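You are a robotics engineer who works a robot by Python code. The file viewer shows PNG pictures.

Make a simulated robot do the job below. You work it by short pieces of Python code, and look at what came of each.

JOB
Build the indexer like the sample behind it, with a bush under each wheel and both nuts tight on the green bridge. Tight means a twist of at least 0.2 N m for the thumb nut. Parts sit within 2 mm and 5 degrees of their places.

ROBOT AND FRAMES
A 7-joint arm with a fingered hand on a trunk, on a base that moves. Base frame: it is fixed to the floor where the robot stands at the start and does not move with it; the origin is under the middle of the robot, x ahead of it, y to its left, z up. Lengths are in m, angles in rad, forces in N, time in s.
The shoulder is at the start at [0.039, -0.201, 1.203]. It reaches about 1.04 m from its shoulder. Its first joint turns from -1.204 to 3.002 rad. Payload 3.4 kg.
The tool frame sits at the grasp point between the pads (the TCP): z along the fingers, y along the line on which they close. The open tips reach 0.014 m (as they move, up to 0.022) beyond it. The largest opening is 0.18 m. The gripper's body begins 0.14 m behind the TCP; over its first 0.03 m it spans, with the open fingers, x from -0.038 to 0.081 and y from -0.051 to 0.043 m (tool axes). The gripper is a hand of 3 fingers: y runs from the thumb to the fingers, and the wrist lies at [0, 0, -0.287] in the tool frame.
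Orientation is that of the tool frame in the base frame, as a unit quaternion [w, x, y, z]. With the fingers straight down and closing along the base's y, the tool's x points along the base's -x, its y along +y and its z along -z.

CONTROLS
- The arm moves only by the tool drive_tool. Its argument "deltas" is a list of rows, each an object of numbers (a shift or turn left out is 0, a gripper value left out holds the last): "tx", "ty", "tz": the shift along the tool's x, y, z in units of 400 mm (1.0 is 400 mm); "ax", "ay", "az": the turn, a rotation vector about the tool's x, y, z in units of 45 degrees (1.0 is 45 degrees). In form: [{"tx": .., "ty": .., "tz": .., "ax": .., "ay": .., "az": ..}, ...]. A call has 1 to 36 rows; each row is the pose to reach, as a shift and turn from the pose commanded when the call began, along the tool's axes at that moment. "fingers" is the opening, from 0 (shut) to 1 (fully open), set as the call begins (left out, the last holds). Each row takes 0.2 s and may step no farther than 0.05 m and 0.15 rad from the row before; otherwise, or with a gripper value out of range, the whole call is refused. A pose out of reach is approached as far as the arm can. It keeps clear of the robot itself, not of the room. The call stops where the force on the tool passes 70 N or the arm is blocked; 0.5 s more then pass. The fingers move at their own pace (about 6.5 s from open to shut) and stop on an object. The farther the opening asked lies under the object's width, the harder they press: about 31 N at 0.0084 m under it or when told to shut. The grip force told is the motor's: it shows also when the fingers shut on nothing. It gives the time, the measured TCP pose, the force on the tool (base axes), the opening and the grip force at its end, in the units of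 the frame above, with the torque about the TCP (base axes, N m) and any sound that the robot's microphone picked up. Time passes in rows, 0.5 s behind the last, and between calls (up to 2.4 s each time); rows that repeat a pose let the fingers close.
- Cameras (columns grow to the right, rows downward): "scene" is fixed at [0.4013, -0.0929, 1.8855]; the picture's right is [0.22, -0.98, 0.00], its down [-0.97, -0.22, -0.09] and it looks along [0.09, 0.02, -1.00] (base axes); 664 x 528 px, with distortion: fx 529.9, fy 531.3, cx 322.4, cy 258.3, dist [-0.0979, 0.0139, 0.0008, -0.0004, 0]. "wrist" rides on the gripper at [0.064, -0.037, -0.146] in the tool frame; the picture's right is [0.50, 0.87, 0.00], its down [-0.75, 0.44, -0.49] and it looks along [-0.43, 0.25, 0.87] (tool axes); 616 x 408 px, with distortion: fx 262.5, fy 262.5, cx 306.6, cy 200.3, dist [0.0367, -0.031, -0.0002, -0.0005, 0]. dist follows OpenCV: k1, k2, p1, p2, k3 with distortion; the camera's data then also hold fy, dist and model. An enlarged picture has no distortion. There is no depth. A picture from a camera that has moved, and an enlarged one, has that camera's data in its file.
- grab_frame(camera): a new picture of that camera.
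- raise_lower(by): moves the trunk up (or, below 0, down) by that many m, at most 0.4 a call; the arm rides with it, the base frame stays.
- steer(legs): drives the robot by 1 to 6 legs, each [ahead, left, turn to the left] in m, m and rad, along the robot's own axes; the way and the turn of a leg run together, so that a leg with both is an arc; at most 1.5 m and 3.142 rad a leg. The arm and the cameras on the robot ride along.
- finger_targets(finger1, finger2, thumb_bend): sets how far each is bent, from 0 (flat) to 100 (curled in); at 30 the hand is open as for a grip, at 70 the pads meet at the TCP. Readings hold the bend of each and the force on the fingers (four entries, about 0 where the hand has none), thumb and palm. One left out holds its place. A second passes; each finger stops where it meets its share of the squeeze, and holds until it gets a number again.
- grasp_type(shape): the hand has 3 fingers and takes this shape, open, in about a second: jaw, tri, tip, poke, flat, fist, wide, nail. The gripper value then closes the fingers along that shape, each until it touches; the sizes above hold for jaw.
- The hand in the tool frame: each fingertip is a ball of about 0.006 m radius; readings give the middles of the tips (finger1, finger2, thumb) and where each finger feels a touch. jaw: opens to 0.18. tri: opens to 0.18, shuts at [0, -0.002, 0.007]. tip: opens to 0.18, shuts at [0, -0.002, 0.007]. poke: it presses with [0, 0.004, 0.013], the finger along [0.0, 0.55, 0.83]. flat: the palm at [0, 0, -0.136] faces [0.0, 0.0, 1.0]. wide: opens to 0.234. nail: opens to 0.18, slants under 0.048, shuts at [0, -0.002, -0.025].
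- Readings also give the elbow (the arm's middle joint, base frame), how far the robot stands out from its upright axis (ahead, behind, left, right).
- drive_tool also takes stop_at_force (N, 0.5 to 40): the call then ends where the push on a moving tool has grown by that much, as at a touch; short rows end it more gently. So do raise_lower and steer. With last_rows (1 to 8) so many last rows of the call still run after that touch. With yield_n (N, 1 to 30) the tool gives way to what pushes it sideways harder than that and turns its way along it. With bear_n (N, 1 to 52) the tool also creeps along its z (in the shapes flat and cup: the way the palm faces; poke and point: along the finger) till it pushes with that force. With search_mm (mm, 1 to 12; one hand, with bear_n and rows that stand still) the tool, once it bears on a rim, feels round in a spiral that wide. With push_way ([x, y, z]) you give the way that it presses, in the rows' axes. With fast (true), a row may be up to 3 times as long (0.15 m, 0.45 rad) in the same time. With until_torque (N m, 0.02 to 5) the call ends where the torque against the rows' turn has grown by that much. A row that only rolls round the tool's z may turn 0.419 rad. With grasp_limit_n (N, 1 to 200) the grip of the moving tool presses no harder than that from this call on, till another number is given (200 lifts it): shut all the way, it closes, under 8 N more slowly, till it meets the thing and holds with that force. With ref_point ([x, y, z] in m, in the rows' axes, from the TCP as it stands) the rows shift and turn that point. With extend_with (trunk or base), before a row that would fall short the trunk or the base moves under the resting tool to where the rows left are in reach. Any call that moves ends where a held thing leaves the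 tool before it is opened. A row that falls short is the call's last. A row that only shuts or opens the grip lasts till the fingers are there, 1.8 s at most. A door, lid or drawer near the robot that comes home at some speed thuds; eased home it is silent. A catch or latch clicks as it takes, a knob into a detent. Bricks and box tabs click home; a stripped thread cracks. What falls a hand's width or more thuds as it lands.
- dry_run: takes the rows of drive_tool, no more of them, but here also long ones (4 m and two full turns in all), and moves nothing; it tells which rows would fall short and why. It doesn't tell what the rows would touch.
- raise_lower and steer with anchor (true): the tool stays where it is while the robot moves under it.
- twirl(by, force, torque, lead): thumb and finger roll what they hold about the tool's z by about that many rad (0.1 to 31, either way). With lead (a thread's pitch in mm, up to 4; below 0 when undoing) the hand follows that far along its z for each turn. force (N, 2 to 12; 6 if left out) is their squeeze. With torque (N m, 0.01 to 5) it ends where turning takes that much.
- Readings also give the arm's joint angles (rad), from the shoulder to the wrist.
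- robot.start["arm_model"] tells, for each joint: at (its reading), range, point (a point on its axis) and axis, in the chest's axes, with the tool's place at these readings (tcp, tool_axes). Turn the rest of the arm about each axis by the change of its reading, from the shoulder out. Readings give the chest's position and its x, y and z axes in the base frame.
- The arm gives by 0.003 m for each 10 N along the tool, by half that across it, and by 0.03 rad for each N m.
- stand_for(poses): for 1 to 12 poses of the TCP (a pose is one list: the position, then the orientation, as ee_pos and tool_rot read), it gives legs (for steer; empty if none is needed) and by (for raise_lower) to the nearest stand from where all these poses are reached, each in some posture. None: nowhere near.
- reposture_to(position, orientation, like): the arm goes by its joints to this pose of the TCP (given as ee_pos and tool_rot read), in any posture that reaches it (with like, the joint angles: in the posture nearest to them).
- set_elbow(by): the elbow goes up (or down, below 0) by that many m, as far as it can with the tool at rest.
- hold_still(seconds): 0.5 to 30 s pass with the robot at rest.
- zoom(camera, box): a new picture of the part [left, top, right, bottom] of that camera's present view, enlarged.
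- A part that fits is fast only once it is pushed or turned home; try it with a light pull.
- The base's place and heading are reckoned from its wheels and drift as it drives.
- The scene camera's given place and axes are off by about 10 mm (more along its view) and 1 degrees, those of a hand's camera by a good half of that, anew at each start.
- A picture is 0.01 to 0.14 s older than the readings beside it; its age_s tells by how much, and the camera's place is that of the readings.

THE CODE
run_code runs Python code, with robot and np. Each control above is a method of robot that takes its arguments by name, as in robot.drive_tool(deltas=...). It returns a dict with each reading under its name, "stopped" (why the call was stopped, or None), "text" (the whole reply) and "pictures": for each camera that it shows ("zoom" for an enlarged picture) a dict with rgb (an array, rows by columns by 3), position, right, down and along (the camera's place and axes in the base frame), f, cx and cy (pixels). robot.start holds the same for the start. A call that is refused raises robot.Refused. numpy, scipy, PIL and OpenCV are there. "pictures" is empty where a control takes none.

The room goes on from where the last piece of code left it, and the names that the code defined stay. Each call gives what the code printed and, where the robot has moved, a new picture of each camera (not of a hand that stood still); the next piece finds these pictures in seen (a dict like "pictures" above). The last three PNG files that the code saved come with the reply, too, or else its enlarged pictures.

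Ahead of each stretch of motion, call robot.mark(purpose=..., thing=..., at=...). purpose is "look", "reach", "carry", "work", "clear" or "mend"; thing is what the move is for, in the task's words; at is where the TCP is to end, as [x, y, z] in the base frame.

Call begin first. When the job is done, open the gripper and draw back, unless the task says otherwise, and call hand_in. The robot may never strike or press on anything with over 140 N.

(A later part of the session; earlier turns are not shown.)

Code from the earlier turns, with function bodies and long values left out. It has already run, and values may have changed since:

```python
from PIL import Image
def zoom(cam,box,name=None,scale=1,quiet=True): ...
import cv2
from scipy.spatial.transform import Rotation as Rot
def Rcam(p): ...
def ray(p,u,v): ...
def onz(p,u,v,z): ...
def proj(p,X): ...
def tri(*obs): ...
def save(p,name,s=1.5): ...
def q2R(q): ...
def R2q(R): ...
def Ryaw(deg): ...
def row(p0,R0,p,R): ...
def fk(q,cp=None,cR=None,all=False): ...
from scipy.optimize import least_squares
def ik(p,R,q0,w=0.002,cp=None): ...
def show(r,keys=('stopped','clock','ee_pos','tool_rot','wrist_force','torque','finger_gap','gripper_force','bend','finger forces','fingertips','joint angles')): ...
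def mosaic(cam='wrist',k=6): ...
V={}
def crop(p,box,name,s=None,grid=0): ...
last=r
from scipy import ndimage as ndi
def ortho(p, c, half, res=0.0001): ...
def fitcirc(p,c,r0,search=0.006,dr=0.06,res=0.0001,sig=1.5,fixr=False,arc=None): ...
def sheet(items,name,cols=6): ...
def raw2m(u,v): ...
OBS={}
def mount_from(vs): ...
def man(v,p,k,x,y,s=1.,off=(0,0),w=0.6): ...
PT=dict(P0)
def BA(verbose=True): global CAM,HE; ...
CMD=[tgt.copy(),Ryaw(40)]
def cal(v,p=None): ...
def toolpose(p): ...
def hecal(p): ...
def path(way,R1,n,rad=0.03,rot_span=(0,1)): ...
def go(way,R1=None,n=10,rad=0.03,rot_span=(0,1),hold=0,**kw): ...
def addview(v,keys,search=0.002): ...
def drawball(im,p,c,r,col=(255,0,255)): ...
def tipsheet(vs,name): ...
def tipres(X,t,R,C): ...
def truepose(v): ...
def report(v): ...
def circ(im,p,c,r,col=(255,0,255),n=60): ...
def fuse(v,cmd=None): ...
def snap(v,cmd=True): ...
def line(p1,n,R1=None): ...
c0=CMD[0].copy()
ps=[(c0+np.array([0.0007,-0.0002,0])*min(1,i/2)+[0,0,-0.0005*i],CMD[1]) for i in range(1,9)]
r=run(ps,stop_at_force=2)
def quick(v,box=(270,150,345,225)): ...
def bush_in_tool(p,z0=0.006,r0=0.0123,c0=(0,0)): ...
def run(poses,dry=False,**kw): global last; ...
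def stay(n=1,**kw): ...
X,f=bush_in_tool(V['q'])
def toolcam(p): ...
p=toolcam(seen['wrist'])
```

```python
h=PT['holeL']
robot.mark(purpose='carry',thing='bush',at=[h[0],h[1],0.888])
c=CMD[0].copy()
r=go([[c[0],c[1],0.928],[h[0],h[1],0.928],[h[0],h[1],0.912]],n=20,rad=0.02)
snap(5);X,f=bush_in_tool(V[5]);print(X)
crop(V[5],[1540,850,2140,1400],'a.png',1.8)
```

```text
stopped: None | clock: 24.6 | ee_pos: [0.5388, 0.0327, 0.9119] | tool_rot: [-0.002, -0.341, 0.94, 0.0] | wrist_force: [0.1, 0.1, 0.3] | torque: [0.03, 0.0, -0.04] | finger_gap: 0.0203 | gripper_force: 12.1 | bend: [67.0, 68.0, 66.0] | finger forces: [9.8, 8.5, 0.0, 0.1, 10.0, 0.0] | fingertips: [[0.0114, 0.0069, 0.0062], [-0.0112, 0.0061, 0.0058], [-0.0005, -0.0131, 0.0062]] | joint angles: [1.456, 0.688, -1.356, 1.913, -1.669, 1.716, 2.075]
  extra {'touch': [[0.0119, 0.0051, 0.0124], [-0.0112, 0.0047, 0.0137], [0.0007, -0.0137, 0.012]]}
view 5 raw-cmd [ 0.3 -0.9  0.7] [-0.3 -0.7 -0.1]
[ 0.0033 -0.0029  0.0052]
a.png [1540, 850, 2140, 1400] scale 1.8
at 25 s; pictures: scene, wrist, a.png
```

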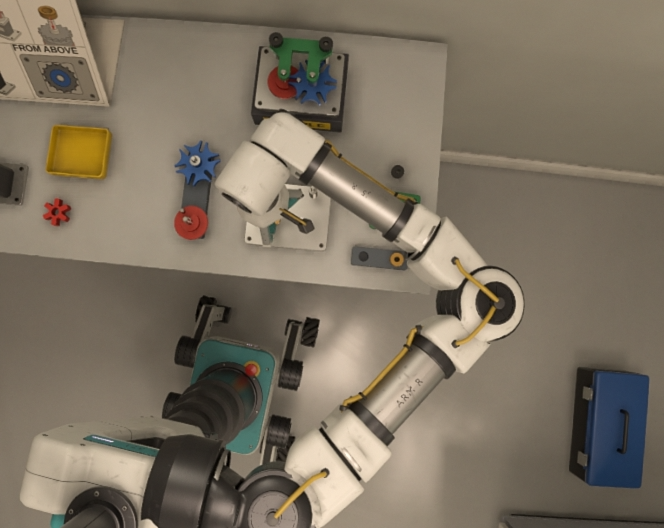

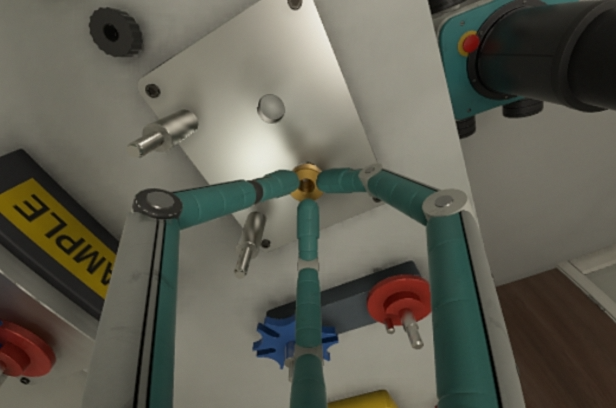

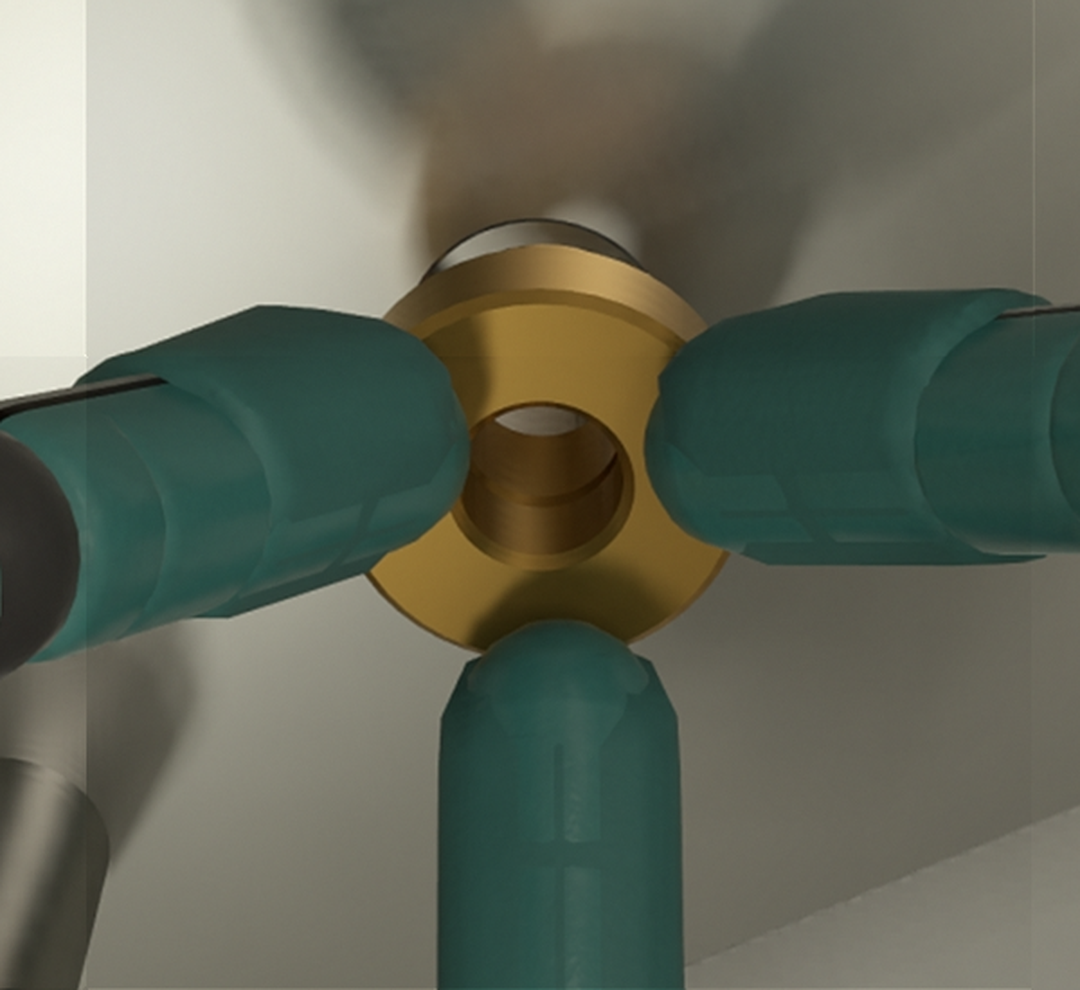

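```python
quick('q')
F=np.diag([-1.,1,-1])
def flipcam(p):
    R=F@HE[1];return dict(p,position=F@HE[0],right=R[:,0],down=R[:,1],along=R[:,2])
items=[]
for p in (V[5],V['q']):
    q=flipcam(p);f=fitcirc(q,[0,0,-0.015],0.00582,0.003,0.04);items.append(('in',f['vis']))
    print(F@f['X'],f['r'],F@(q['position']+(f['X']-q['position'])*0.00582/f['r']))
q=flipcam(V[4]);f=fitcirc(q,[0,0,-0.0076],0.00582,0.003,0.04);print('ref',f['X'],f['r'])
items+=addview(5,['holeR','scrBR','nut1']);sheet(items,'a.png');save(V['q'],'b.png',2)
```

```text
[-0.0012 -0.0005  0.015 ] 0.005950374274530181 [ 0.0003 -0.0013  0.0115]
[-0.0012 -0.0004  0.015 ] 0.0059500614759872075 [ 0.0003 -0.0013  0.0115]
ref [ 0.0005 -0.0006 -0.0076] 0.0058574181709922304
holeR [1.81 0.36 0.  ] 18.94
scrBR [1.85 0.24 0.  ] 8.37
nut1 [1.81 0.25 0.  ] 8.84
at 25 s; pictures: a.png, b.png
```

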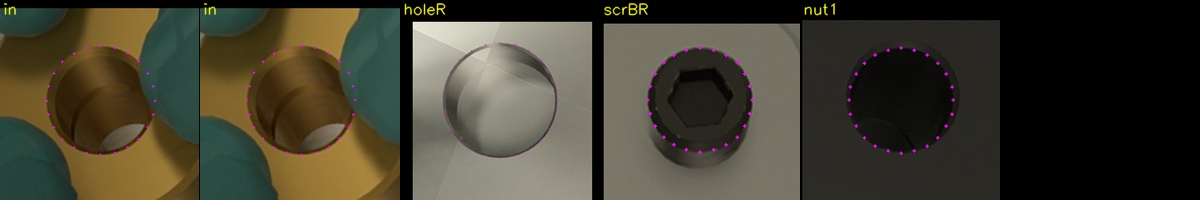

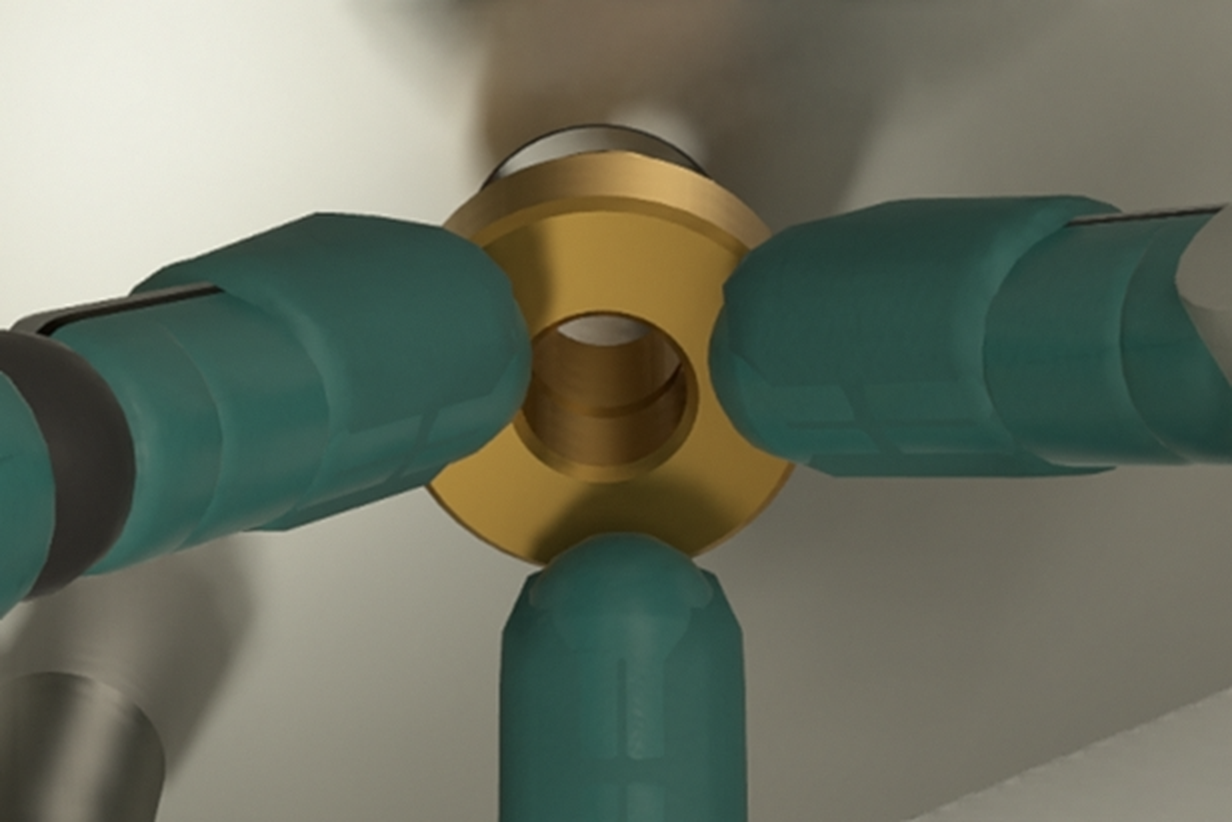

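```python
OBS[(5,'nut1')]['w']=0.4
items=addview(5,['scrFR'],0.003)
BA(False);off=report(5)
for k in('bushL','bushR','holeL','holeR'):print(k,PT[k])
def edgefit(p,pts,tang,x0,free,windows=(6,4,3,2),sig=1.0,prior=None):
    # pts,tang in model frame; x=[t(3),rotvec(3)]
    x=np.array(x0,float);free=np.array(free)
    def W(x,P): return P@Rot.from_rotvec(x[3:]).as_matrix().T+x[:3]
    uv=proj(p,W(x,pts));lo=np.maximum(uv.min(0).astype(int)-40,0);hi=uv.max(0).astype(int)+40
    g=np.sqrt(p['rgb'][lo[1]:hi[1],lo[0]:hi[0]].astype(np.float32))
    gx=ndi.gaussian_filter(g,(sig,sig,0),order=(0,1,0));gy=ndi.gaussian_filter(g,(sig,sig,0),order=(1,0,0))
    for w in windows:
        uv=proj(p,W(x,pts));t=proj(p,W(x,pts+1e-4*tang))-uv;t/=np.linalg.norm(t,axis=1)[:,None];n=np.stack([-t[:,1],t[:,0]],1)
        s=np.arange(-w,w+.01,.25);Q=uv[:,None]+s[None,:,None]*n[:,None]-lo
        GX=np.stack([ndi.map_coordinates(gx[...,c],[Q[...,1],Q[...,0]],order=1) for c in range(3)],-1);GY=np.stack([ndi.map_coordinates(gy[...,c],[Q[...,1],Q[...,0]],order=1) for c in range(3)],-1)
        gn=np.linalg.norm(GX*n[:,0,None,None]+GY*n[:,1,None,None],axis=-1);gt=np.linalg.norm(GX*t[:,0,None,None]+GY*t[:,1,None,None],axis=-1)
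        sc=ndi.gaussian_filter1d(gn-1.5*gt,1.5,axis=1);j=sc.argmax(1);ok=(sc.max(1)>0.06)&(j>0)&(j<len(s)-1)
        T=uv+s[j][:,None]*n
        def f(y):
            xx=x.copy();xx[free]=y;r=((proj(p,W(xx,pts[ok]))-T[ok])*n[ok]).sum(1)
            return r if prior is None else np.r_[r,prior(xx)]
        o=least_squares(f,x[free],loss='cauchy',f_scale=max(0.5,w/4),x_scale=np.array([1e-3]*3+[1e-2]*3)[free]);x[free]=o.x
    return x,dict(n=int(ok.sum()),med=float(np.median(np.abs(o.fun))),uv=proj(p,W(x,pts)),ok=ok)
def arcs(spec):
    P=[];T=[]
    for it in spec:
        r,z,a0,a1=it[:4];c=it[4] if len(it)>4 else (0,0)
        t=np.radians(np.linspace(a0,a1,max(6,int(np.radians(abs(a1-a0))*r/0.0007))))
        P.append(np.stack([c[0]+r*np.cos(t),c[1]+r*np.sin(t),z+0*t],1));T.append(np.stack([-np.sin(t),np.cos(t),0*t],1))
    return np.vstack(P),np.vstack(T)
def overlay(p,uvs,name,pad=40,maxs=1000):
    allu=np.vstack(uvs);lo=np.maximum(allu.min(0).astype(int)-pad,0);hi=allu.max(0).astype(int)+pad
    im=Image.fromarray(p['rgb']).crop((*lo,*hi));s=maxs/max(im.size);im=np.array(im.resize((int(im.width*s),int(im.height*s)),Image.LANCZOS))
    for uv,col in zip(uvs,[(255,0,255),(0,255,255),(0,255,0),(255,255,0),(255,255,255)]*3):
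        for u in uv: cv2.circle(im,tuple(int(round(a)) for a in (u-lo+.5)*s-.5),1,col,-1)
    Image.fromarray(im).save(name)
def bushfit(p,z0,xy=(0,0),name=None):
    q=flipcam(p) # camera lies at 210 deg
    P,T=arcs([(0.00585,0,0,360),(0.0123,0,0,360),(0.013,-0.0007,170,250),(0.013,-0.008,180,240),(0.005,-0.0179,-5,65)])
    x,i=edgefit(q,P,T,[-xy[0],xy[1],-z0,0,0,0],[0,1,2,3,4],windows=(8,5,3,2,2))
    if name: overlay(q,[i['uv'][i['ok']]],name)
    return x,i
x,i=bushfit(V[4],0.0076,(-0.0005,-0.0006));print('ref',x[:3],np.degrees(x[3:]),i['n'],i['med'])
x,i=bushfit(V[5],0.0125,(-0.0001,-0.0011));print(x[:3],np.degrees(x[3:]),i['n'],i['med'])
P,T=arcs([(0.00947,0,0,360)])
overlay(V[5],[i['uv'],proj(cal(5),P+PT['holeL'])],'a.png')
```

```text
scrFR [1.74 0.22 0.  ] 8.25
handeye [ 0.0044 -0.0009 -0.0011  0.0044  0.0038  0.0116] sd [0.0004 0.0003 0.0006 0.0013 0.0013 0.0022] rms 0.26274458183891125
outliers []
true [0.5385 0.0328 0.912 ] cmd [0.5391 0.0334 0.912 ] diff mm [-0.56 -0.61  0.05] rot deg [-0.04  0.1  -0.13]
bushL [ 0.5046 -0.1503  0.8812]
bushR [ 0.5114 -0.2139  0.8812]
holeL [0.5402 0.0335 0.8729]
holeR [ 0.5457 -0.0182  0.8729]
ref [ 0.0005 -0.0006 -0.0077] [ 0.0554 -0.1532  0.    ] 181 0.02318093694211011
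[ 0.     -0.001  -0.0125] [0.0365 0.447  0.    ] 124 0.22585934316859352
at 25 s; pictures: a.png
```

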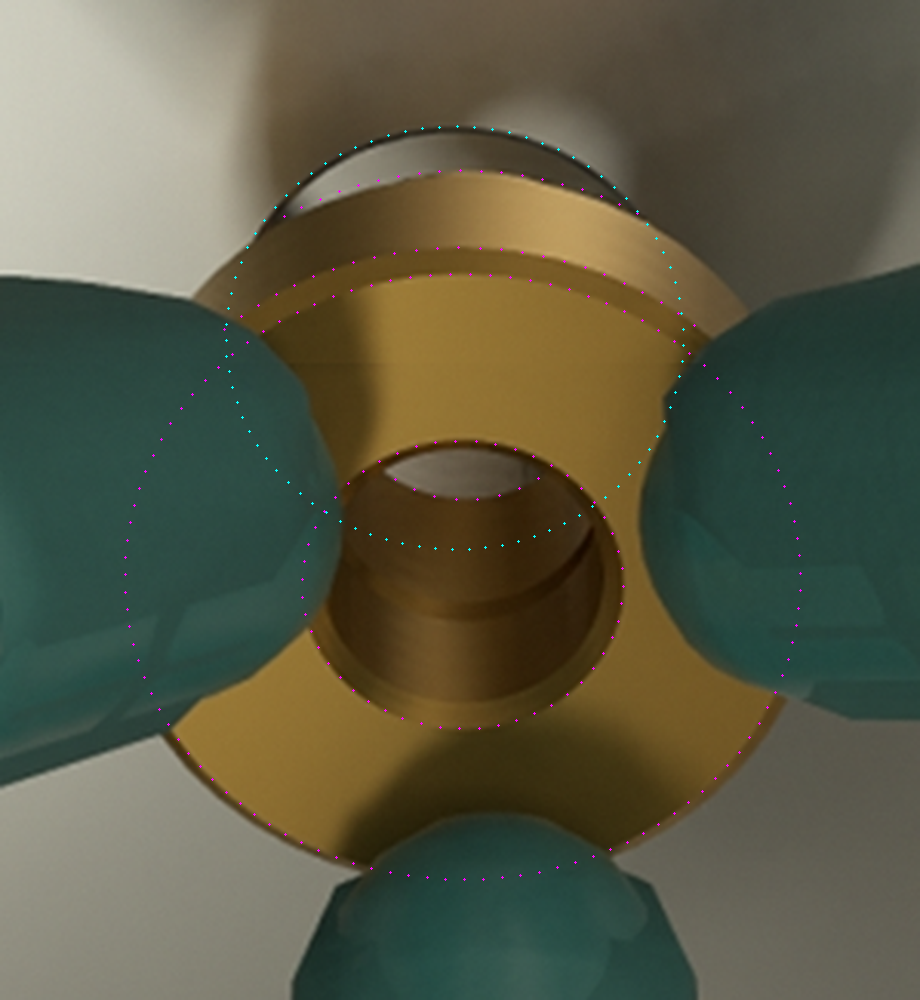

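```python
def held_world(v,x,pt):
    p,R=truepose(v);return p+R@F@(Rot.from_rotvec(x[3:]).apply(pt)+x[:3])
bb=held_world(5,x,[0,0,-0.018]);d=PT['holeL']-bb;print(d)
c=CMD[0].copy();c1=c+[d[0],d[1],0]
zs=[0.002,0.0045,0.0065,0.008,0.009,0.010,0.0112,0.0125,0.014,0.0155,0.0167,0.0177,0.0185,0.0192,0.0198]
ps=[(c+np.array([d[0],d[1],0])*min(1,(i+1)/2)-[0,0,z],CMD[1]) for i,z in enumerate(zs)]
robot.mark(purpose='carry',thing='bush',at=list(ps[-1][0]))
r=run(ps,stop_at_force=4)
snap(6);x,i=bushfit(V[6],0.012,(0,-0.001),'a.png');print(x[:3],np.degrees(x[3:]),i['n'],i['med'])
items=addview(6,['holeR','scrBR','scrFR','nut1']);BA(False);report(6);print('bush top',held_world(6,x,[0,0,0])-PT['holeL'])
```

```text
[ 0.0011  0.0016 -0.0086]
stopped: None | clock: 27.9 | ee_pos: [0.5395, 0.0334, 0.8925] | tool_rot: [-0.002, -0.341, 0.94, 0.0] | wrist_force: [-1.1, -1.6, 1.9] | torque: [-0.02, 0.0, -0.04] | finger_gap: 0.0203 | gripper_force: 12.0 | bend: [67.0, 68.0, 66.0] | finger forces: [9.9, 8.4, 0.0, 0.0, 11.0, 0.0] | fingertips: [[0.0114, 0.0069, 0.0062], [-0.0112, 0.0061, 0.0058], [-0.0005, -0.0131, 0.0062]] | joint angles: [1.429, 0.684, -1.372, 1.906, -1.7, 1.691, 2.07]
  extra {'touch': [[0.0119, 0.0048, 0.0134], [-0.011, 0.0048, 0.0127], [0.0012, -0.0143, 0.0118]]}
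view 6 raw-cmd [-0.5 -1.1  1. ] [-0.7 -1.6  0.3]
[-0.0001 -0.0011 -0.0123] [0.0686 0.4209 0.    ] 116 0.22351321313674205
holeR [-0.06 -0.65  0.  ] 18.94
scrBR [-0.38 -0.54  0.  ] 8.32
scrFR [0.7  0.33 0.  ] 6.97
nut1 [-0.42 -0.4   0.  ] 8.7
handeye [ 0.0042 -0.0007 -0.0012  0.0045  0.0056  0.0135] sd [0.0004 0.0003 0.0006 0.0012 0.0013 0.0018] rms 0.5059607028577235
outliers [((6, 'holeR'), array([-3.1,  1.8])), ((6, 'scrFR'), array([ 0.9, -3.3]))]
true [0.5394 0.0345 0.8937] cmd [0.5402 0.035  0.8922] diff mm [-0.78 -0.54  1.54] rot deg [-0.05  0.22  0.03]
bush top [-0.0004  0.0001  0.009 ]
at 28 s; pictures: scene, wrist, a.png
```

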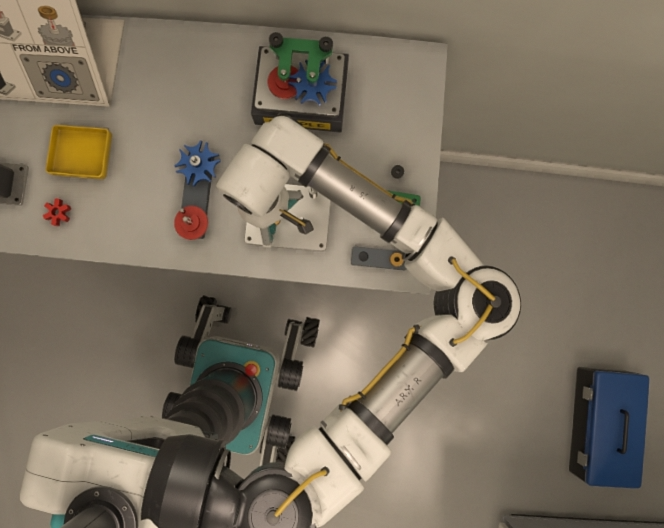

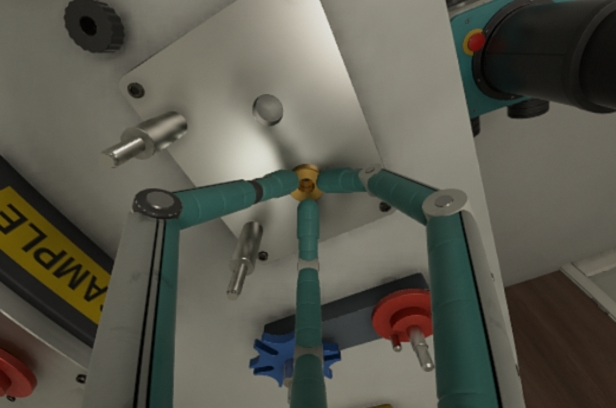

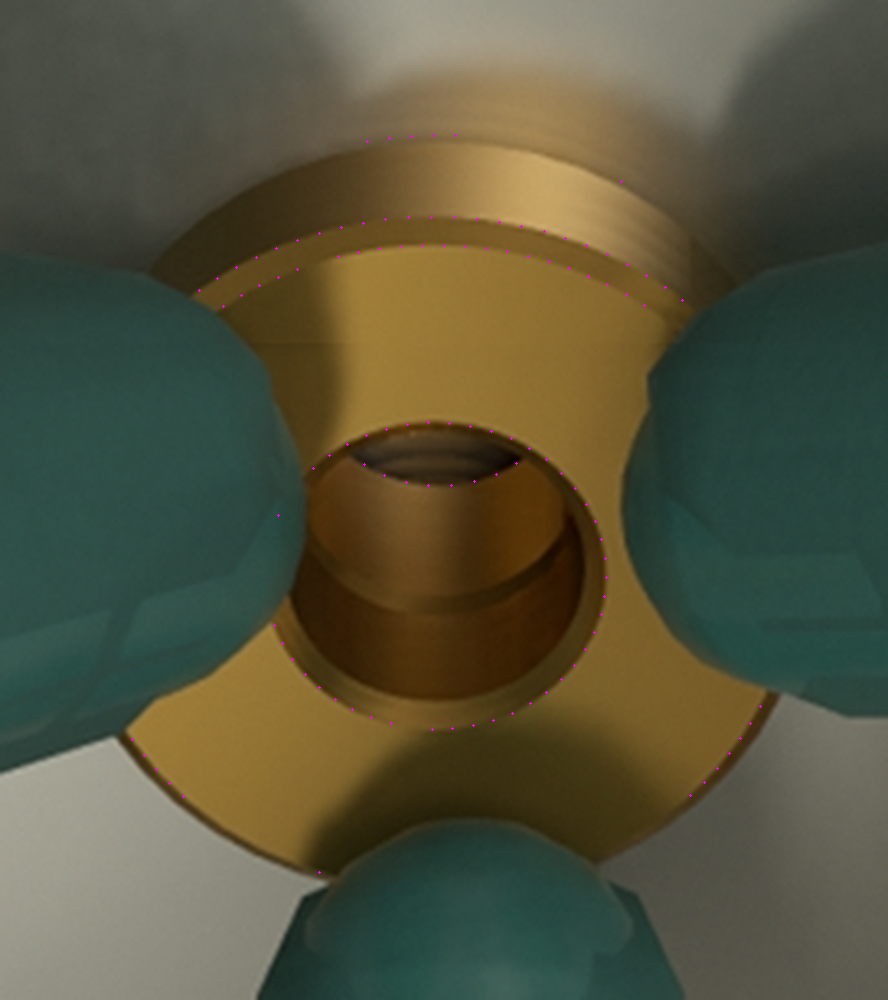

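```python
OBS.pop((6,'scrFR'));BA(False);report(6);print('bush top',held_world(6,x,[0,0,0])-PT['holeL'])
robot.mark(purpose='work',thing='bush',at=list(CMD[0]-[0,0,0.003]))
r=run(line(CMD[0]+[-0.0002,-0.0002,-0.003],4),stop_at_force=10)
snap(7,False);x,i=bushfit(V[7],0.012,(0,-0.001),'a.png');print(x[:3],np.degrees(x[3:]),i['n'],i['med'])
items=addview(7,['holeR','scrBR','nut1']);sheet(items,'b.png');BA(False);report(7);print('bush top',held_world(7,x,[0,0,0])-PT['holeL'])
```

```text
handeye [ 0.0044 -0.0008 -0.0011  0.0049  0.0042  0.0119] sd [0.0004 0.0003 0.0006 0.0012 0.0013 0.0018] rms 0.2593434027651822
outliers []
true [0.5398 0.0346 0.8929] cmd [0.5402 0.035  0.8922] diff mm [-0.34 -0.4   0.71] rot deg [-0.09  0.09 -0.11]
bush top [0.0003 0.0004 0.0078]
stopped: None | clock: 28.8 | ee_pos: [0.5396, 0.0333, 0.8923] | tool_rot: [-0.001, -0.341, 0.94, 0.0] | wrist_force: [-1.6, -0.7, 6.6] | torque: [-0.03, 0.04, 0.0] | finger_gap: 0.0207 | gripper_force: 11.8 | bend: [67.0, 68.0, 66.0] | finger forces: [11.0, 9.7, 0.1, 0.0, 11.7, 0.0] | fingertips: [[0.0111, 0.0071, 0.0062], [-0.0112, 0.0061, 0.0058], [-0.0005, -0.0131, 0.0062]] | joint angles: [1.428, 0.682, -1.372, 1.902, -1.702, 1.691, 2.068]
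  extra {'touch': [[0.0121, 0.0054, 0.0127], [-0.0108, 0.0041, 0.0117], [0.0008, -0.0138, 0.0121]]}
view 7 raw-cmd [-0.1 -1.   3.8] [-0.4 -1.5  3.1]
[-0.0002 -0.0011 -0.0122] [-0.0004 -0.0117  0.    ] 116 0.22205007619312733
holeR [-0.43 -1.03  0.  ] 18.94
scrBR [-0.58 -1.12  0.  ] 8.35
nut1 [-0.65 -1.09  0.  ] 8.71
handeye [ 0.0043 -0.0007 -0.0012  0.0053  0.0045  0.0117] sd [0.0004 0.0003 0.0006 0.0012 0.0013 0.0017] rms 0.2568626471005597
outliers []
true [0.54   0.0343 0.8927] cmd [0.54   0.0348 0.8892] diff mm [-0.04 -0.5   3.55] rot deg [-0.09  0.1  -0.15]
bush top [0.0004 0.0004 0.0076]
at 29 s; pictures: scene, wrist, a.png, b.png
```

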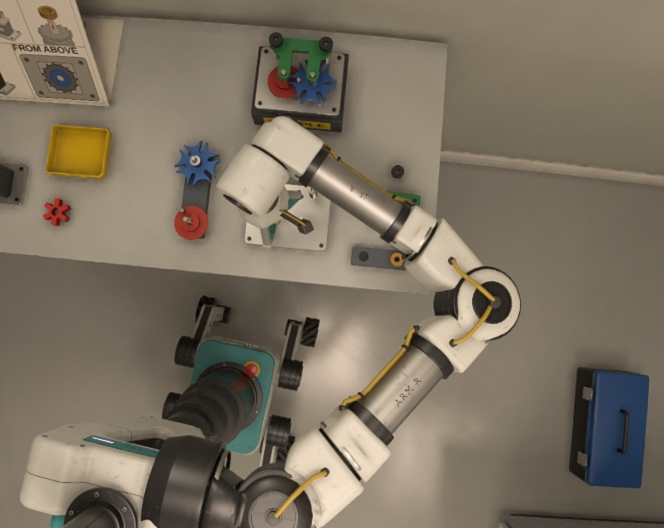

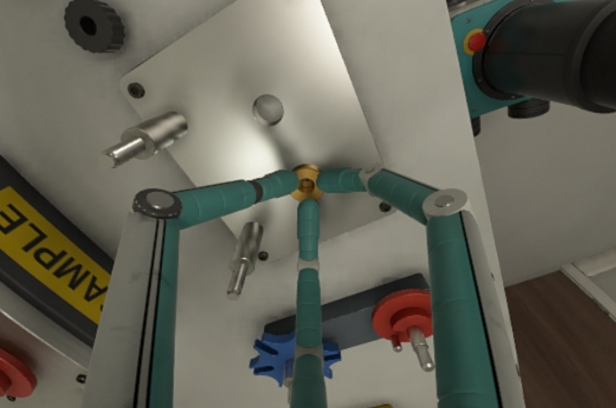

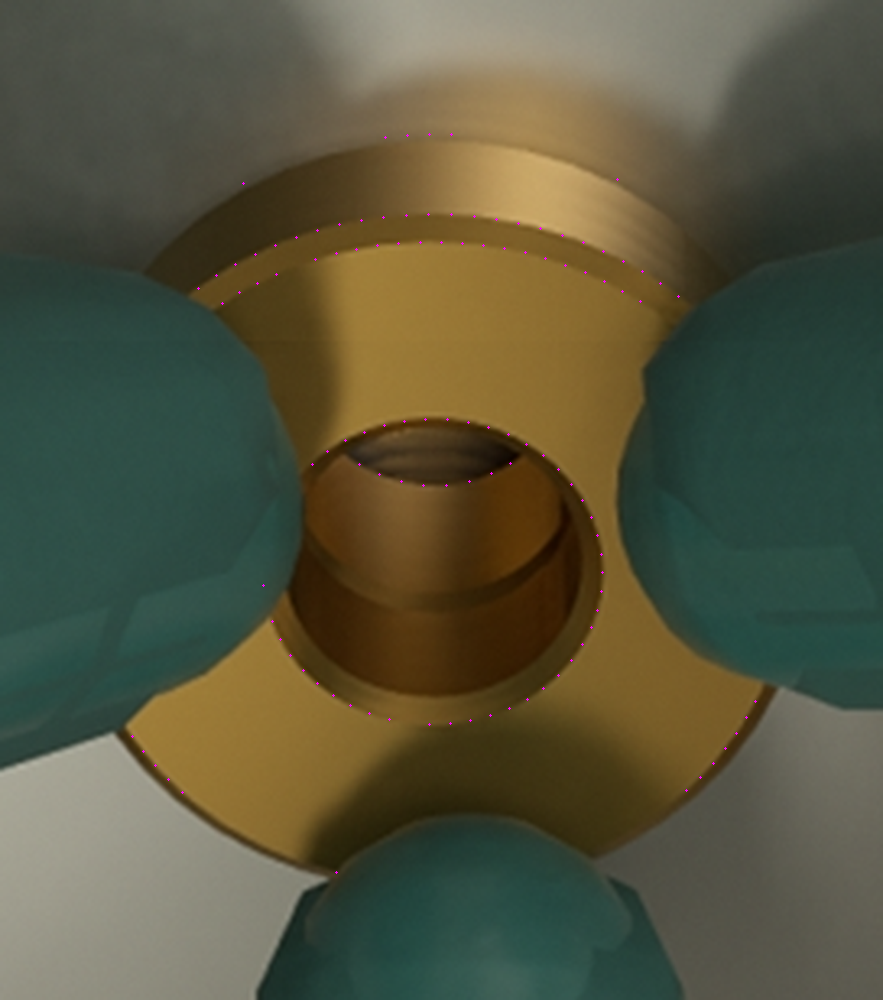

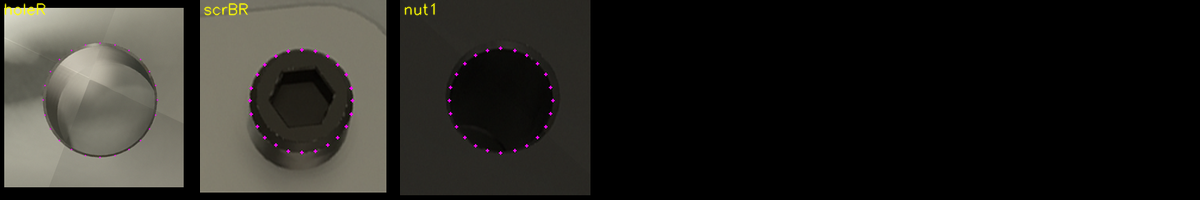

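```python
def gap_check(tag,hole='holeR'):
    p=zoom('wrist',[235,75,345,225]);x,i=bushfit(p,0.0122,(0,-0.001))
    f=fitcirc(flipcam(p),F@((PT[hole]-truepose(7)[0])@truepose(7)[1]),0.00947,0.002,0.02)
    print(tag,'bush',x[:3],'hole',f['X'],f['r'])
gap_check('7N')
r=run(line(CMD[0]+[0,0,-0.005],4),stop_at_force=16);gap_check('pressed')
r=run(line([CMD[0][0],CMD[0][1],0.8938],4)+[(np.array([CMD[0][0],CMD[0][1],0.8938]),CMD[1])]*2);gap_check('pulled')
quick('q');save(V['q'],'a.png')
```

```text
7N bush [-0.0005 -0.0013 -0.0115] hole [-0.0298 -0.0443 -0.0199] 0.009285632590788424
stopped: None | clock: 29.8 | ee_pos: [0.5397, 0.0333, 0.8921] | tool_rot: [0.0, -0.34, 0.94, -0.001] | wrist_force: [-2.9, -1.5, 17.0] | torque: [-0.05, 0.0, -0.04] | finger_gap: 0.0212 | gripper_force: 12.0 | bend: [67.0, 68.0, 66.0] | finger forces: [12.7, 11.5, 0.0, 0.1, 15.1, 0.0] | fingertips: [[0.0111, 0.0071, 0.0062], [-0.0095, 0.0066, 0.0045], [-0.0005, -0.0131, 0.0062]] | joint angles: [1.426, 0.682, -1.372, 1.901, -1.703, 1.689, 2.066]
  extra {'touch': [[0.0115, 0.0059, 0.012], [-0.0101, 0.005, 0.0115], [0.0009, -0.0145, 0.0122]]}
pressed bush [-0.0004 -0.0011 -0.0115] hole [-0.0299 -0.0442 -0.0199] 0.009259237334208888
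stopped: None | clock: 31.1 | ee_pos: [0.5398, 0.0348, 0.8947] | tool_rot: [-0.001, -0.341, 0.94, 0.0] | wrist_force: [-0.5, 0.0, -0.5] | torque: [0.03, 0.01, 0.03] | finger_gap: 0.0208 | gripper_force: 12.0 | bend: [67.0, 68.0, 66.0] | finger forces: [9.8, 9.1, 0.0, 0.0, 11.0, 0.0] | fingertips: [[0.0111, 0.0071, 0.0062], [-0.0109, 0.008, 0.0058], [-0.0005, -0.0131, 0.0062]] | joint angles: [1.428, 0.684, -1.37, 1.906, -1.7, 1.693, 2.07]
  extra {'mean force': [-0.23, -0.54, -0.56], 'touch': [[0.0116, 0.006, 0.0114], [-0.0109, 0.0052, 0.0126], [0.0003, -0.0141, 0.0116]]}
pulled bush [-0.0004 -0.0013 -0.0114] hole [-0.0297 -0.0444 -0.0199] 0.009431746161272347
at 31 s; pictures: scene, wrist, a.png
```

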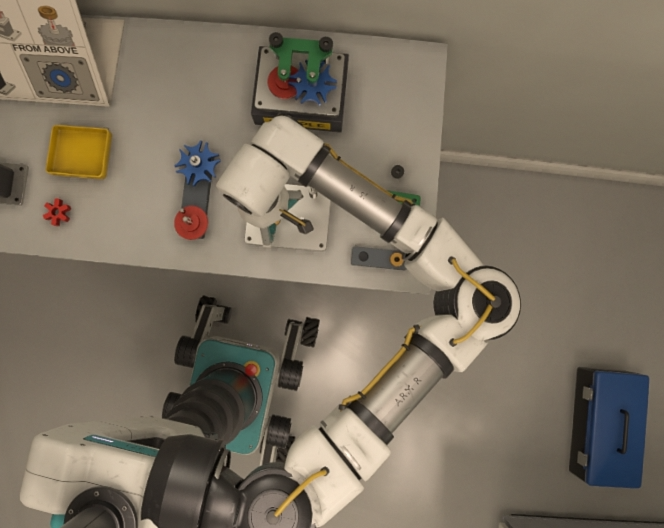

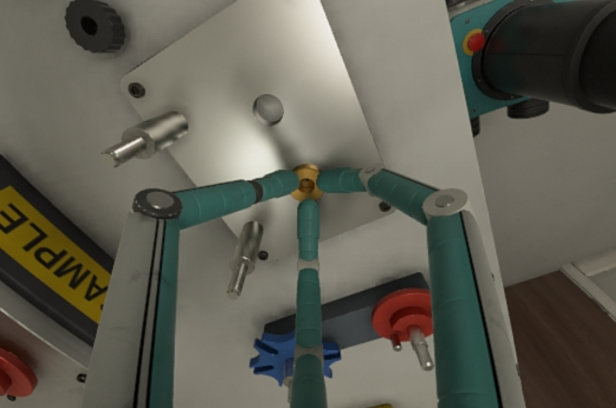

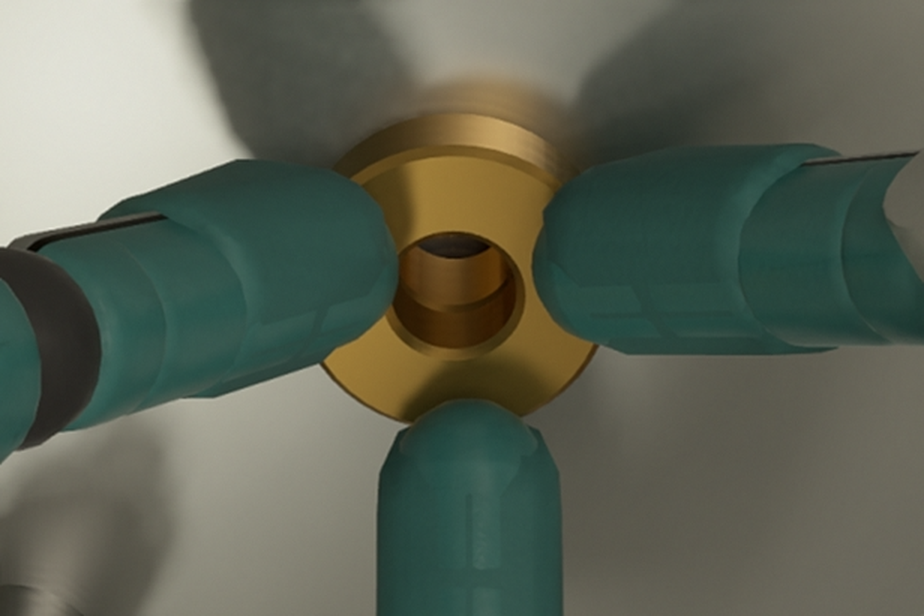

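```python
r=run(line([CMD[0][0],CMD[0][1],0.8918],2))
robot.mark(purpose='clear',thing='bush',at=[CMD[0][0],CMD[0][1],0.92])
stay(1,fingers=0.2)
b=PT['bushR']-np.array([-0.0001,0.0004,0]);c=CMD[0].copy()
robot.mark(purpose='reach',thing='bush',at=[b[0],b[1],0.888])
go([[c[0],c[1],0.925],[b[0],b[1],0.925],[b[0],b[1],0.8905]],n=18,rad=0.025)
snap(8)
items=addview(8,['bushR','scrFR','scrBR','brBR','nut2']);sheet(items,'b.png')
x,i=bushfit(V[8],0.0093,(0,0),'a.png');print(x[:3],np.degrees(x[3:]),i['n'],i['med'])
```

```text
stopped: None | clock: 31.7 | ee_pos: [0.5402, 0.0342, 0.8927] | tool_rot: [0.0, -0.341, 0.94, 0.001] | wrist_force: [-1.2, 0.7, 0.7] | torque: [-0.02, -0.01, -0.01] | finger_gap: 0.0208 | gripper_force: 12.8 | bend: [67.0, 68.0, 66.0] | finger forces: [9.7, 9.6, 0.0, 0.0, 11.6, 0.1] | fingertips: [[0.0111, 0.0071, 0.0062], [-0.0109, 0.008, 0.0058], [-0.0005, -0.0131, 0.0062]] | joint angles: [1.426, 0.686, -1.37, 1.908, -1.702, 1.691, 2.07]
  extra {'touch': [[0.0118, 0.0059, 0.0118], [-0.0105, 0.0051, 0.0121], [0.0008, -0.0141, 0.0121]]}
stopped: None | clock: 32.7 | ee_pos: [0.54, 0.0345, 0.8924] | tool_rot: [-0.001, -0.341, 0.94, 0.0] | wrist_force: [0.2, 0.2, -0.3] | torque: [-0.02, -0.02, -0.05] | finger_gap: 0.0361 | gripper_force: 0.1 | bend: [62.0, 62.0, 62.0] | finger forces: [0.0, 0.1, 0.0, 0.1, 0.0, 0.0] | fingertips: [[0.0211, 0.0116, 0.0079], [-0.0208, 0.0122, 0.0075], [-0.0004, -0.0251, 0.0067]] | joint angles: [1.424, 0.686, -1.372, 1.906, -1.703, 1.691, 2.07]
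  extra {'mean force': [0.41, 0.37, 0.96]}
stopped: None | clock: 36.7 | ee_pos: [0.51, -0.2161, 0.8903] | tool_rot: [-0.002, -0.341, 0.94, 0.001] | wrist_force: [0.4, -0.4, -0.6] | torque: [0.0, -0.01, 0.0] | finger_gap: 0.0361 | gripper_force: 0.0 | bend: [62.0, 62.0, 62.0] | finger forces: [0.0, 0.0, 0.0, 0.0, 0.0, 0.0] | fingertips: [[0.0211, 0.0116, 0.0079], [-0.0208, 0.0122, 0.0075], [-0.0004, -0.0251, 0.0067]] | joint angles: [1.339, 1.333, -1.299, 1.99, -1.644, 1.59, 1.518]
view 8 raw-cmd [-1.9  0.4  0.7] [-1.3 -1.6 -0.2]
bushR [1.24 0.91 0.  ] 11.64
scrFR [1.11 2.07 0.  ] 8.47
scrBR [-0.11 -1.28  0.  ] 8.24
brBR [0.09 2.18 0.  ] 8.3
nut2 [-0.63 -1.85  0.  ] 8.78
[-0.0057 -0.0034  0.0056] [-12.5478  -0.6175   0.    ] 73 0.43281635313294853
at 37 s; pictures: scene, wrist, b.png, a.png
```

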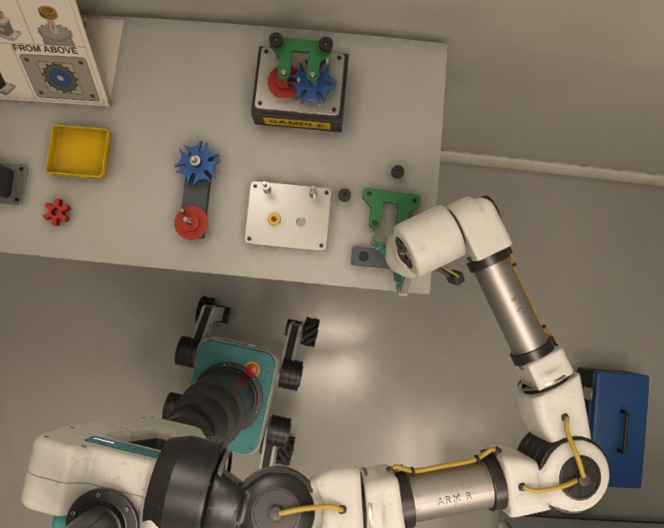

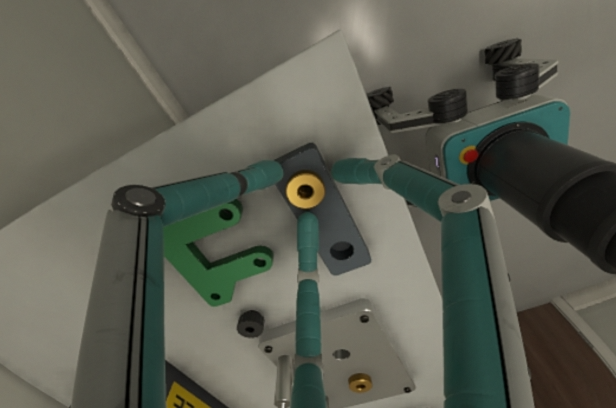

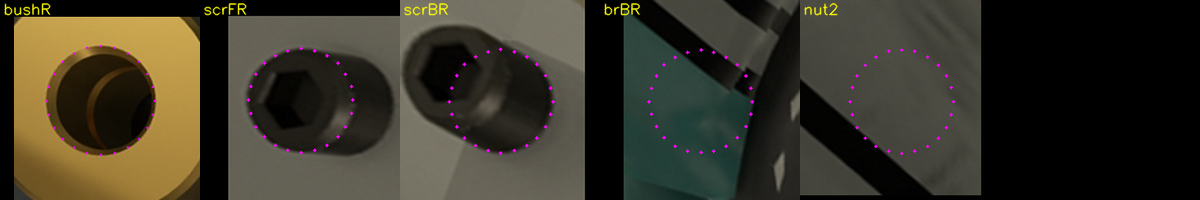

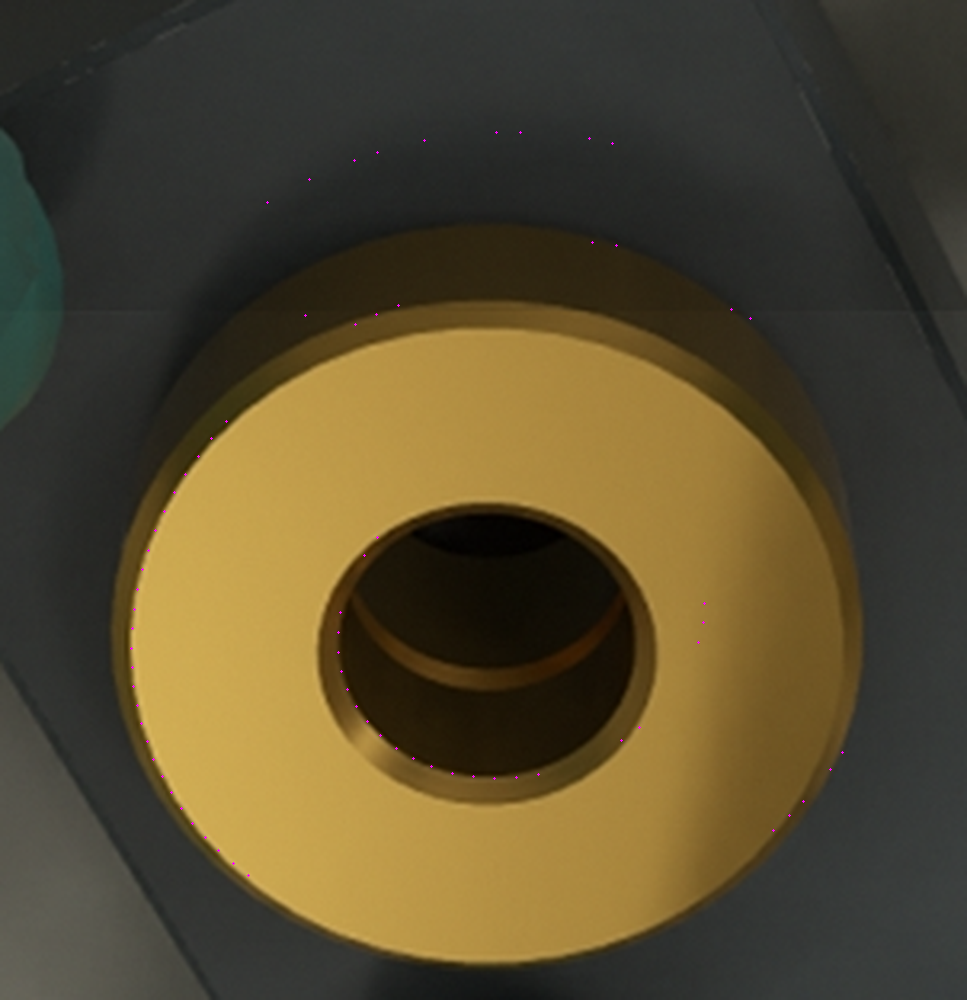

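```python
for k in('scrBR','brBR','nut2'): OBS.pop((8,k))
items=addview(8,['holeR','brFR','brFL','brBL','nut1'],0.003);sheet(items,'b.png')
for k in('brFR','brFL','brBL','nut1'): OBS[(8,k)]['w']=0.4
def bushfit2(p,z0,name=None):
    f=fitcirc(flipcam(p),[0,0,-z0],0.00585,0.004,fixr=True)
    q=flipcam(p)
    P,T=arcs([(0.00585,0,0,360),(0.0123,0,0,360),(0.013,-0.0007,170,250),(0.005,-0.0179,-5,65)])
    x,i=edgefit(q,P,T,list(f['X'])+[0,0,0],[0,1,2,3,4],windows=(4,3,2,2))
    if name: overlay(q,[i['uv']],name)
    print('bush',x[:3],np.degrees(x[3:]),i['n'],round(i['med'],2));return x
x=bushfit2(V[8],0.0093,'a.png');BA(False);report(8)
p,R=truepose(8);print(F@((PT['bushR']-p)@R))
```

```text
holeR [1.3  2.61 0.  ] 18.94
brFR [1.65 1.06 0.  ] 10.62
brFL [1.52 1.35 0.  ] 10.61
brBL [1.99 1.61 0.  ] 8.46
nut1 [1.98 2.03 0.  ] 8.55
bush [ 0.0023 -0.0003 -0.0084] [-0.1012 -0.2078  0.    ] 194 0.0
handeye [ 0.0043 -0.0007 -0.0011  0.0058  0.0043  0.0107] sd [0.0004 0.0003 0.0006 0.0012 0.0012 0.0016] rms 0.25467636400472815
outliers []
true [ 0.5097 -0.2152  0.8899] cmd [ 0.5113 -0.2145  0.8905] diff mm [-1.67 -0.66 -0.64] rot deg [-0.06  0.14 -0.13]
[ 0.0022 -0.0003 -0.0082]
at 37 s; pictures: b.png, a.png
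```

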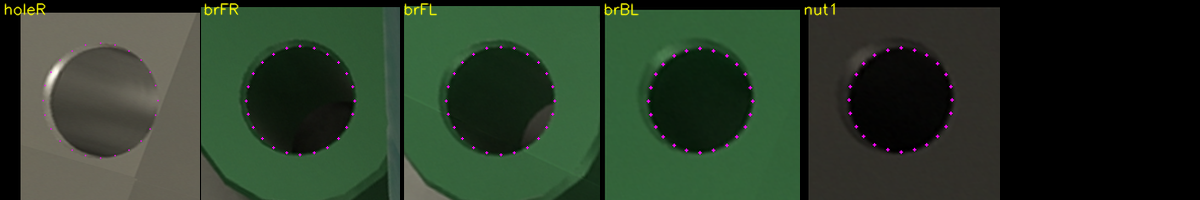

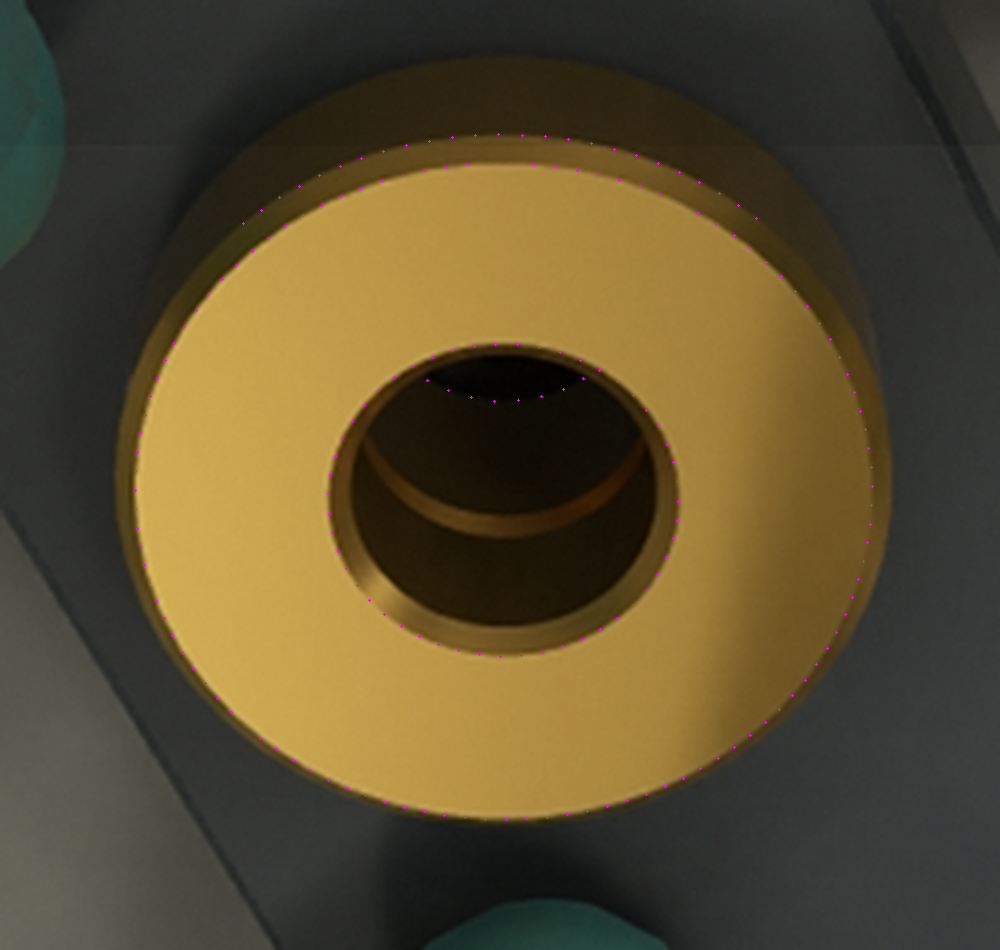

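```python
CMD[0],CMD[1]=truepose(8)
g=CMD[0]+CMD[1]@F@(x[:3]-np.array([0,-0.0004,-0.0065]))
r=run(line(g,3,Ryaw(40)))
stay(2,fingers=0.0,grasp_limit_n=12)
quick('q',(265,160,353,218));x=bushfit2(V['q'],0.0065,'b.png')
assert 0.019<last['finger_gap']<0.027
h=PT['holeR']+[0.0002,0.001,0]
robot.mark(purpose='carry',thing='bush',at=[h[0],h[1],0.892])
c=CMD[0].copy()
r=go([[c[0],c[1],0.928],[h[0],h[1],0.928],[h[0],h[1],0.912]],n=20,rad=0.02)
snap(9);x=bushfit2(V[9],0.0125,'a.png')
items=addview(9,['scrBR','scrFR','nut1'],0.003);sheet(items,'c.png')
```

```text
stopped: None | clock: 37.6 | ee_pos: [0.5124, -0.2124, 0.8888] | tool_rot: [-0.002, -0.341, 0.94, 0.001] | wrist_force: [-0.5, -0.1, 1.1] | torque: [-0.02, -0.01, 0.02] | finger_gap: 0.0358 | gripper_force: 0.0 | bend: [62.0, 62.0, 62.0] | finger forces: [0.0, 1.1, 0.0, 0.0, 0.6, 0.0] | fingertips: [[0.0211, 0.0116, 0.0079], [-0.0205, 0.0113, 0.0074], [-0.0004, -0.0251, 0.0067]] | joint angles: [1.337, 1.325, -1.299, 1.983, -1.648, 1.59, 1.522]
  extra {'touch': [None, [-0.0206, 0.0105, 0.0132], [-0.0001, -0.0269, 0.013]]}
stopped: None | clock: 39.4 | ee_pos: [0.5127, -0.2124, 0.889] | tool_rot: [0.001, -0.344, 0.939, -0.001] | wrist_force: [-1.2, 0.8, 1.2] | torque: [0.0, 0.05, -0.01] | finger_gap: 0.0226 | gripper_force: 8.4 | bend: [65.0, 66.0, 65.0] | finger forces: [9.9, 7.9, 0.0, 0.0, 7.8, 0.1] | fingertips: [[0.0163, 0.0094, 0.006], [-0.0138, 0.0079, 0.0075], [-0.0004, -0.0155, 0.0065]] | joint angles: [1.337, 1.328, -1.297, 1.986, -1.648, 1.585, 1.513]
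  extra {'mean force': [-0.26, -0.01, 1.93], 'touch': [[0.0126, 0.0083, 0.0083], [-0.0109, 0.006, 0.007], [-0.0005, -0.0114, 0.0064]]}
bush [-0.0009  0.0008 -0.0066] [-1.8337 -0.8301  0.    ] 161 0.21
stopped: stopped in row 6: the held thing left the tool; the commanded pose is now the measured one | clock: 40.8 | ee_pos: [0.5157, -0.205, 0.9238] | tool_rot: [0.002, -0.346, 0.938, 0.0] | wrist_force: [-1.0, 0.1, 0.0] | torque: [0.0, -0.01, 0.03] | finger_gap: 0.0054 | gripper_force: 0.1 | bend: [69.0, 69.0, 68.0] | finger forces: [0.0, 0.0, 0.0, 0.1, 0.0, 0.0] | fingertips: [[0.007, 0.0044, 0.0061], [-0.0072, 0.0042, 0.0086], [0.0, -0.0099, 0.0069]] | joint angles: [1.386, 1.306, -1.255, 1.991, -1.606, 1.665, 1.536]
view 9 raw-cmd [ 1.4 -0.5 -1.1] [ 2.8 -0.2 -1.1]
bush [-0.0037  0.0009 -0.0054] [5.0385 7.9403 0.    ] 20 0.32
scrBR [-1.35 -0.39  0.  ] 8.45
scrFR [-1.11  0.24  0.  ] 8.32
nut1 [-1.3  -0.18  0.  ] 8.41
at 41 s; pictures: scene, wrist, b.png, a.png, c.png
```

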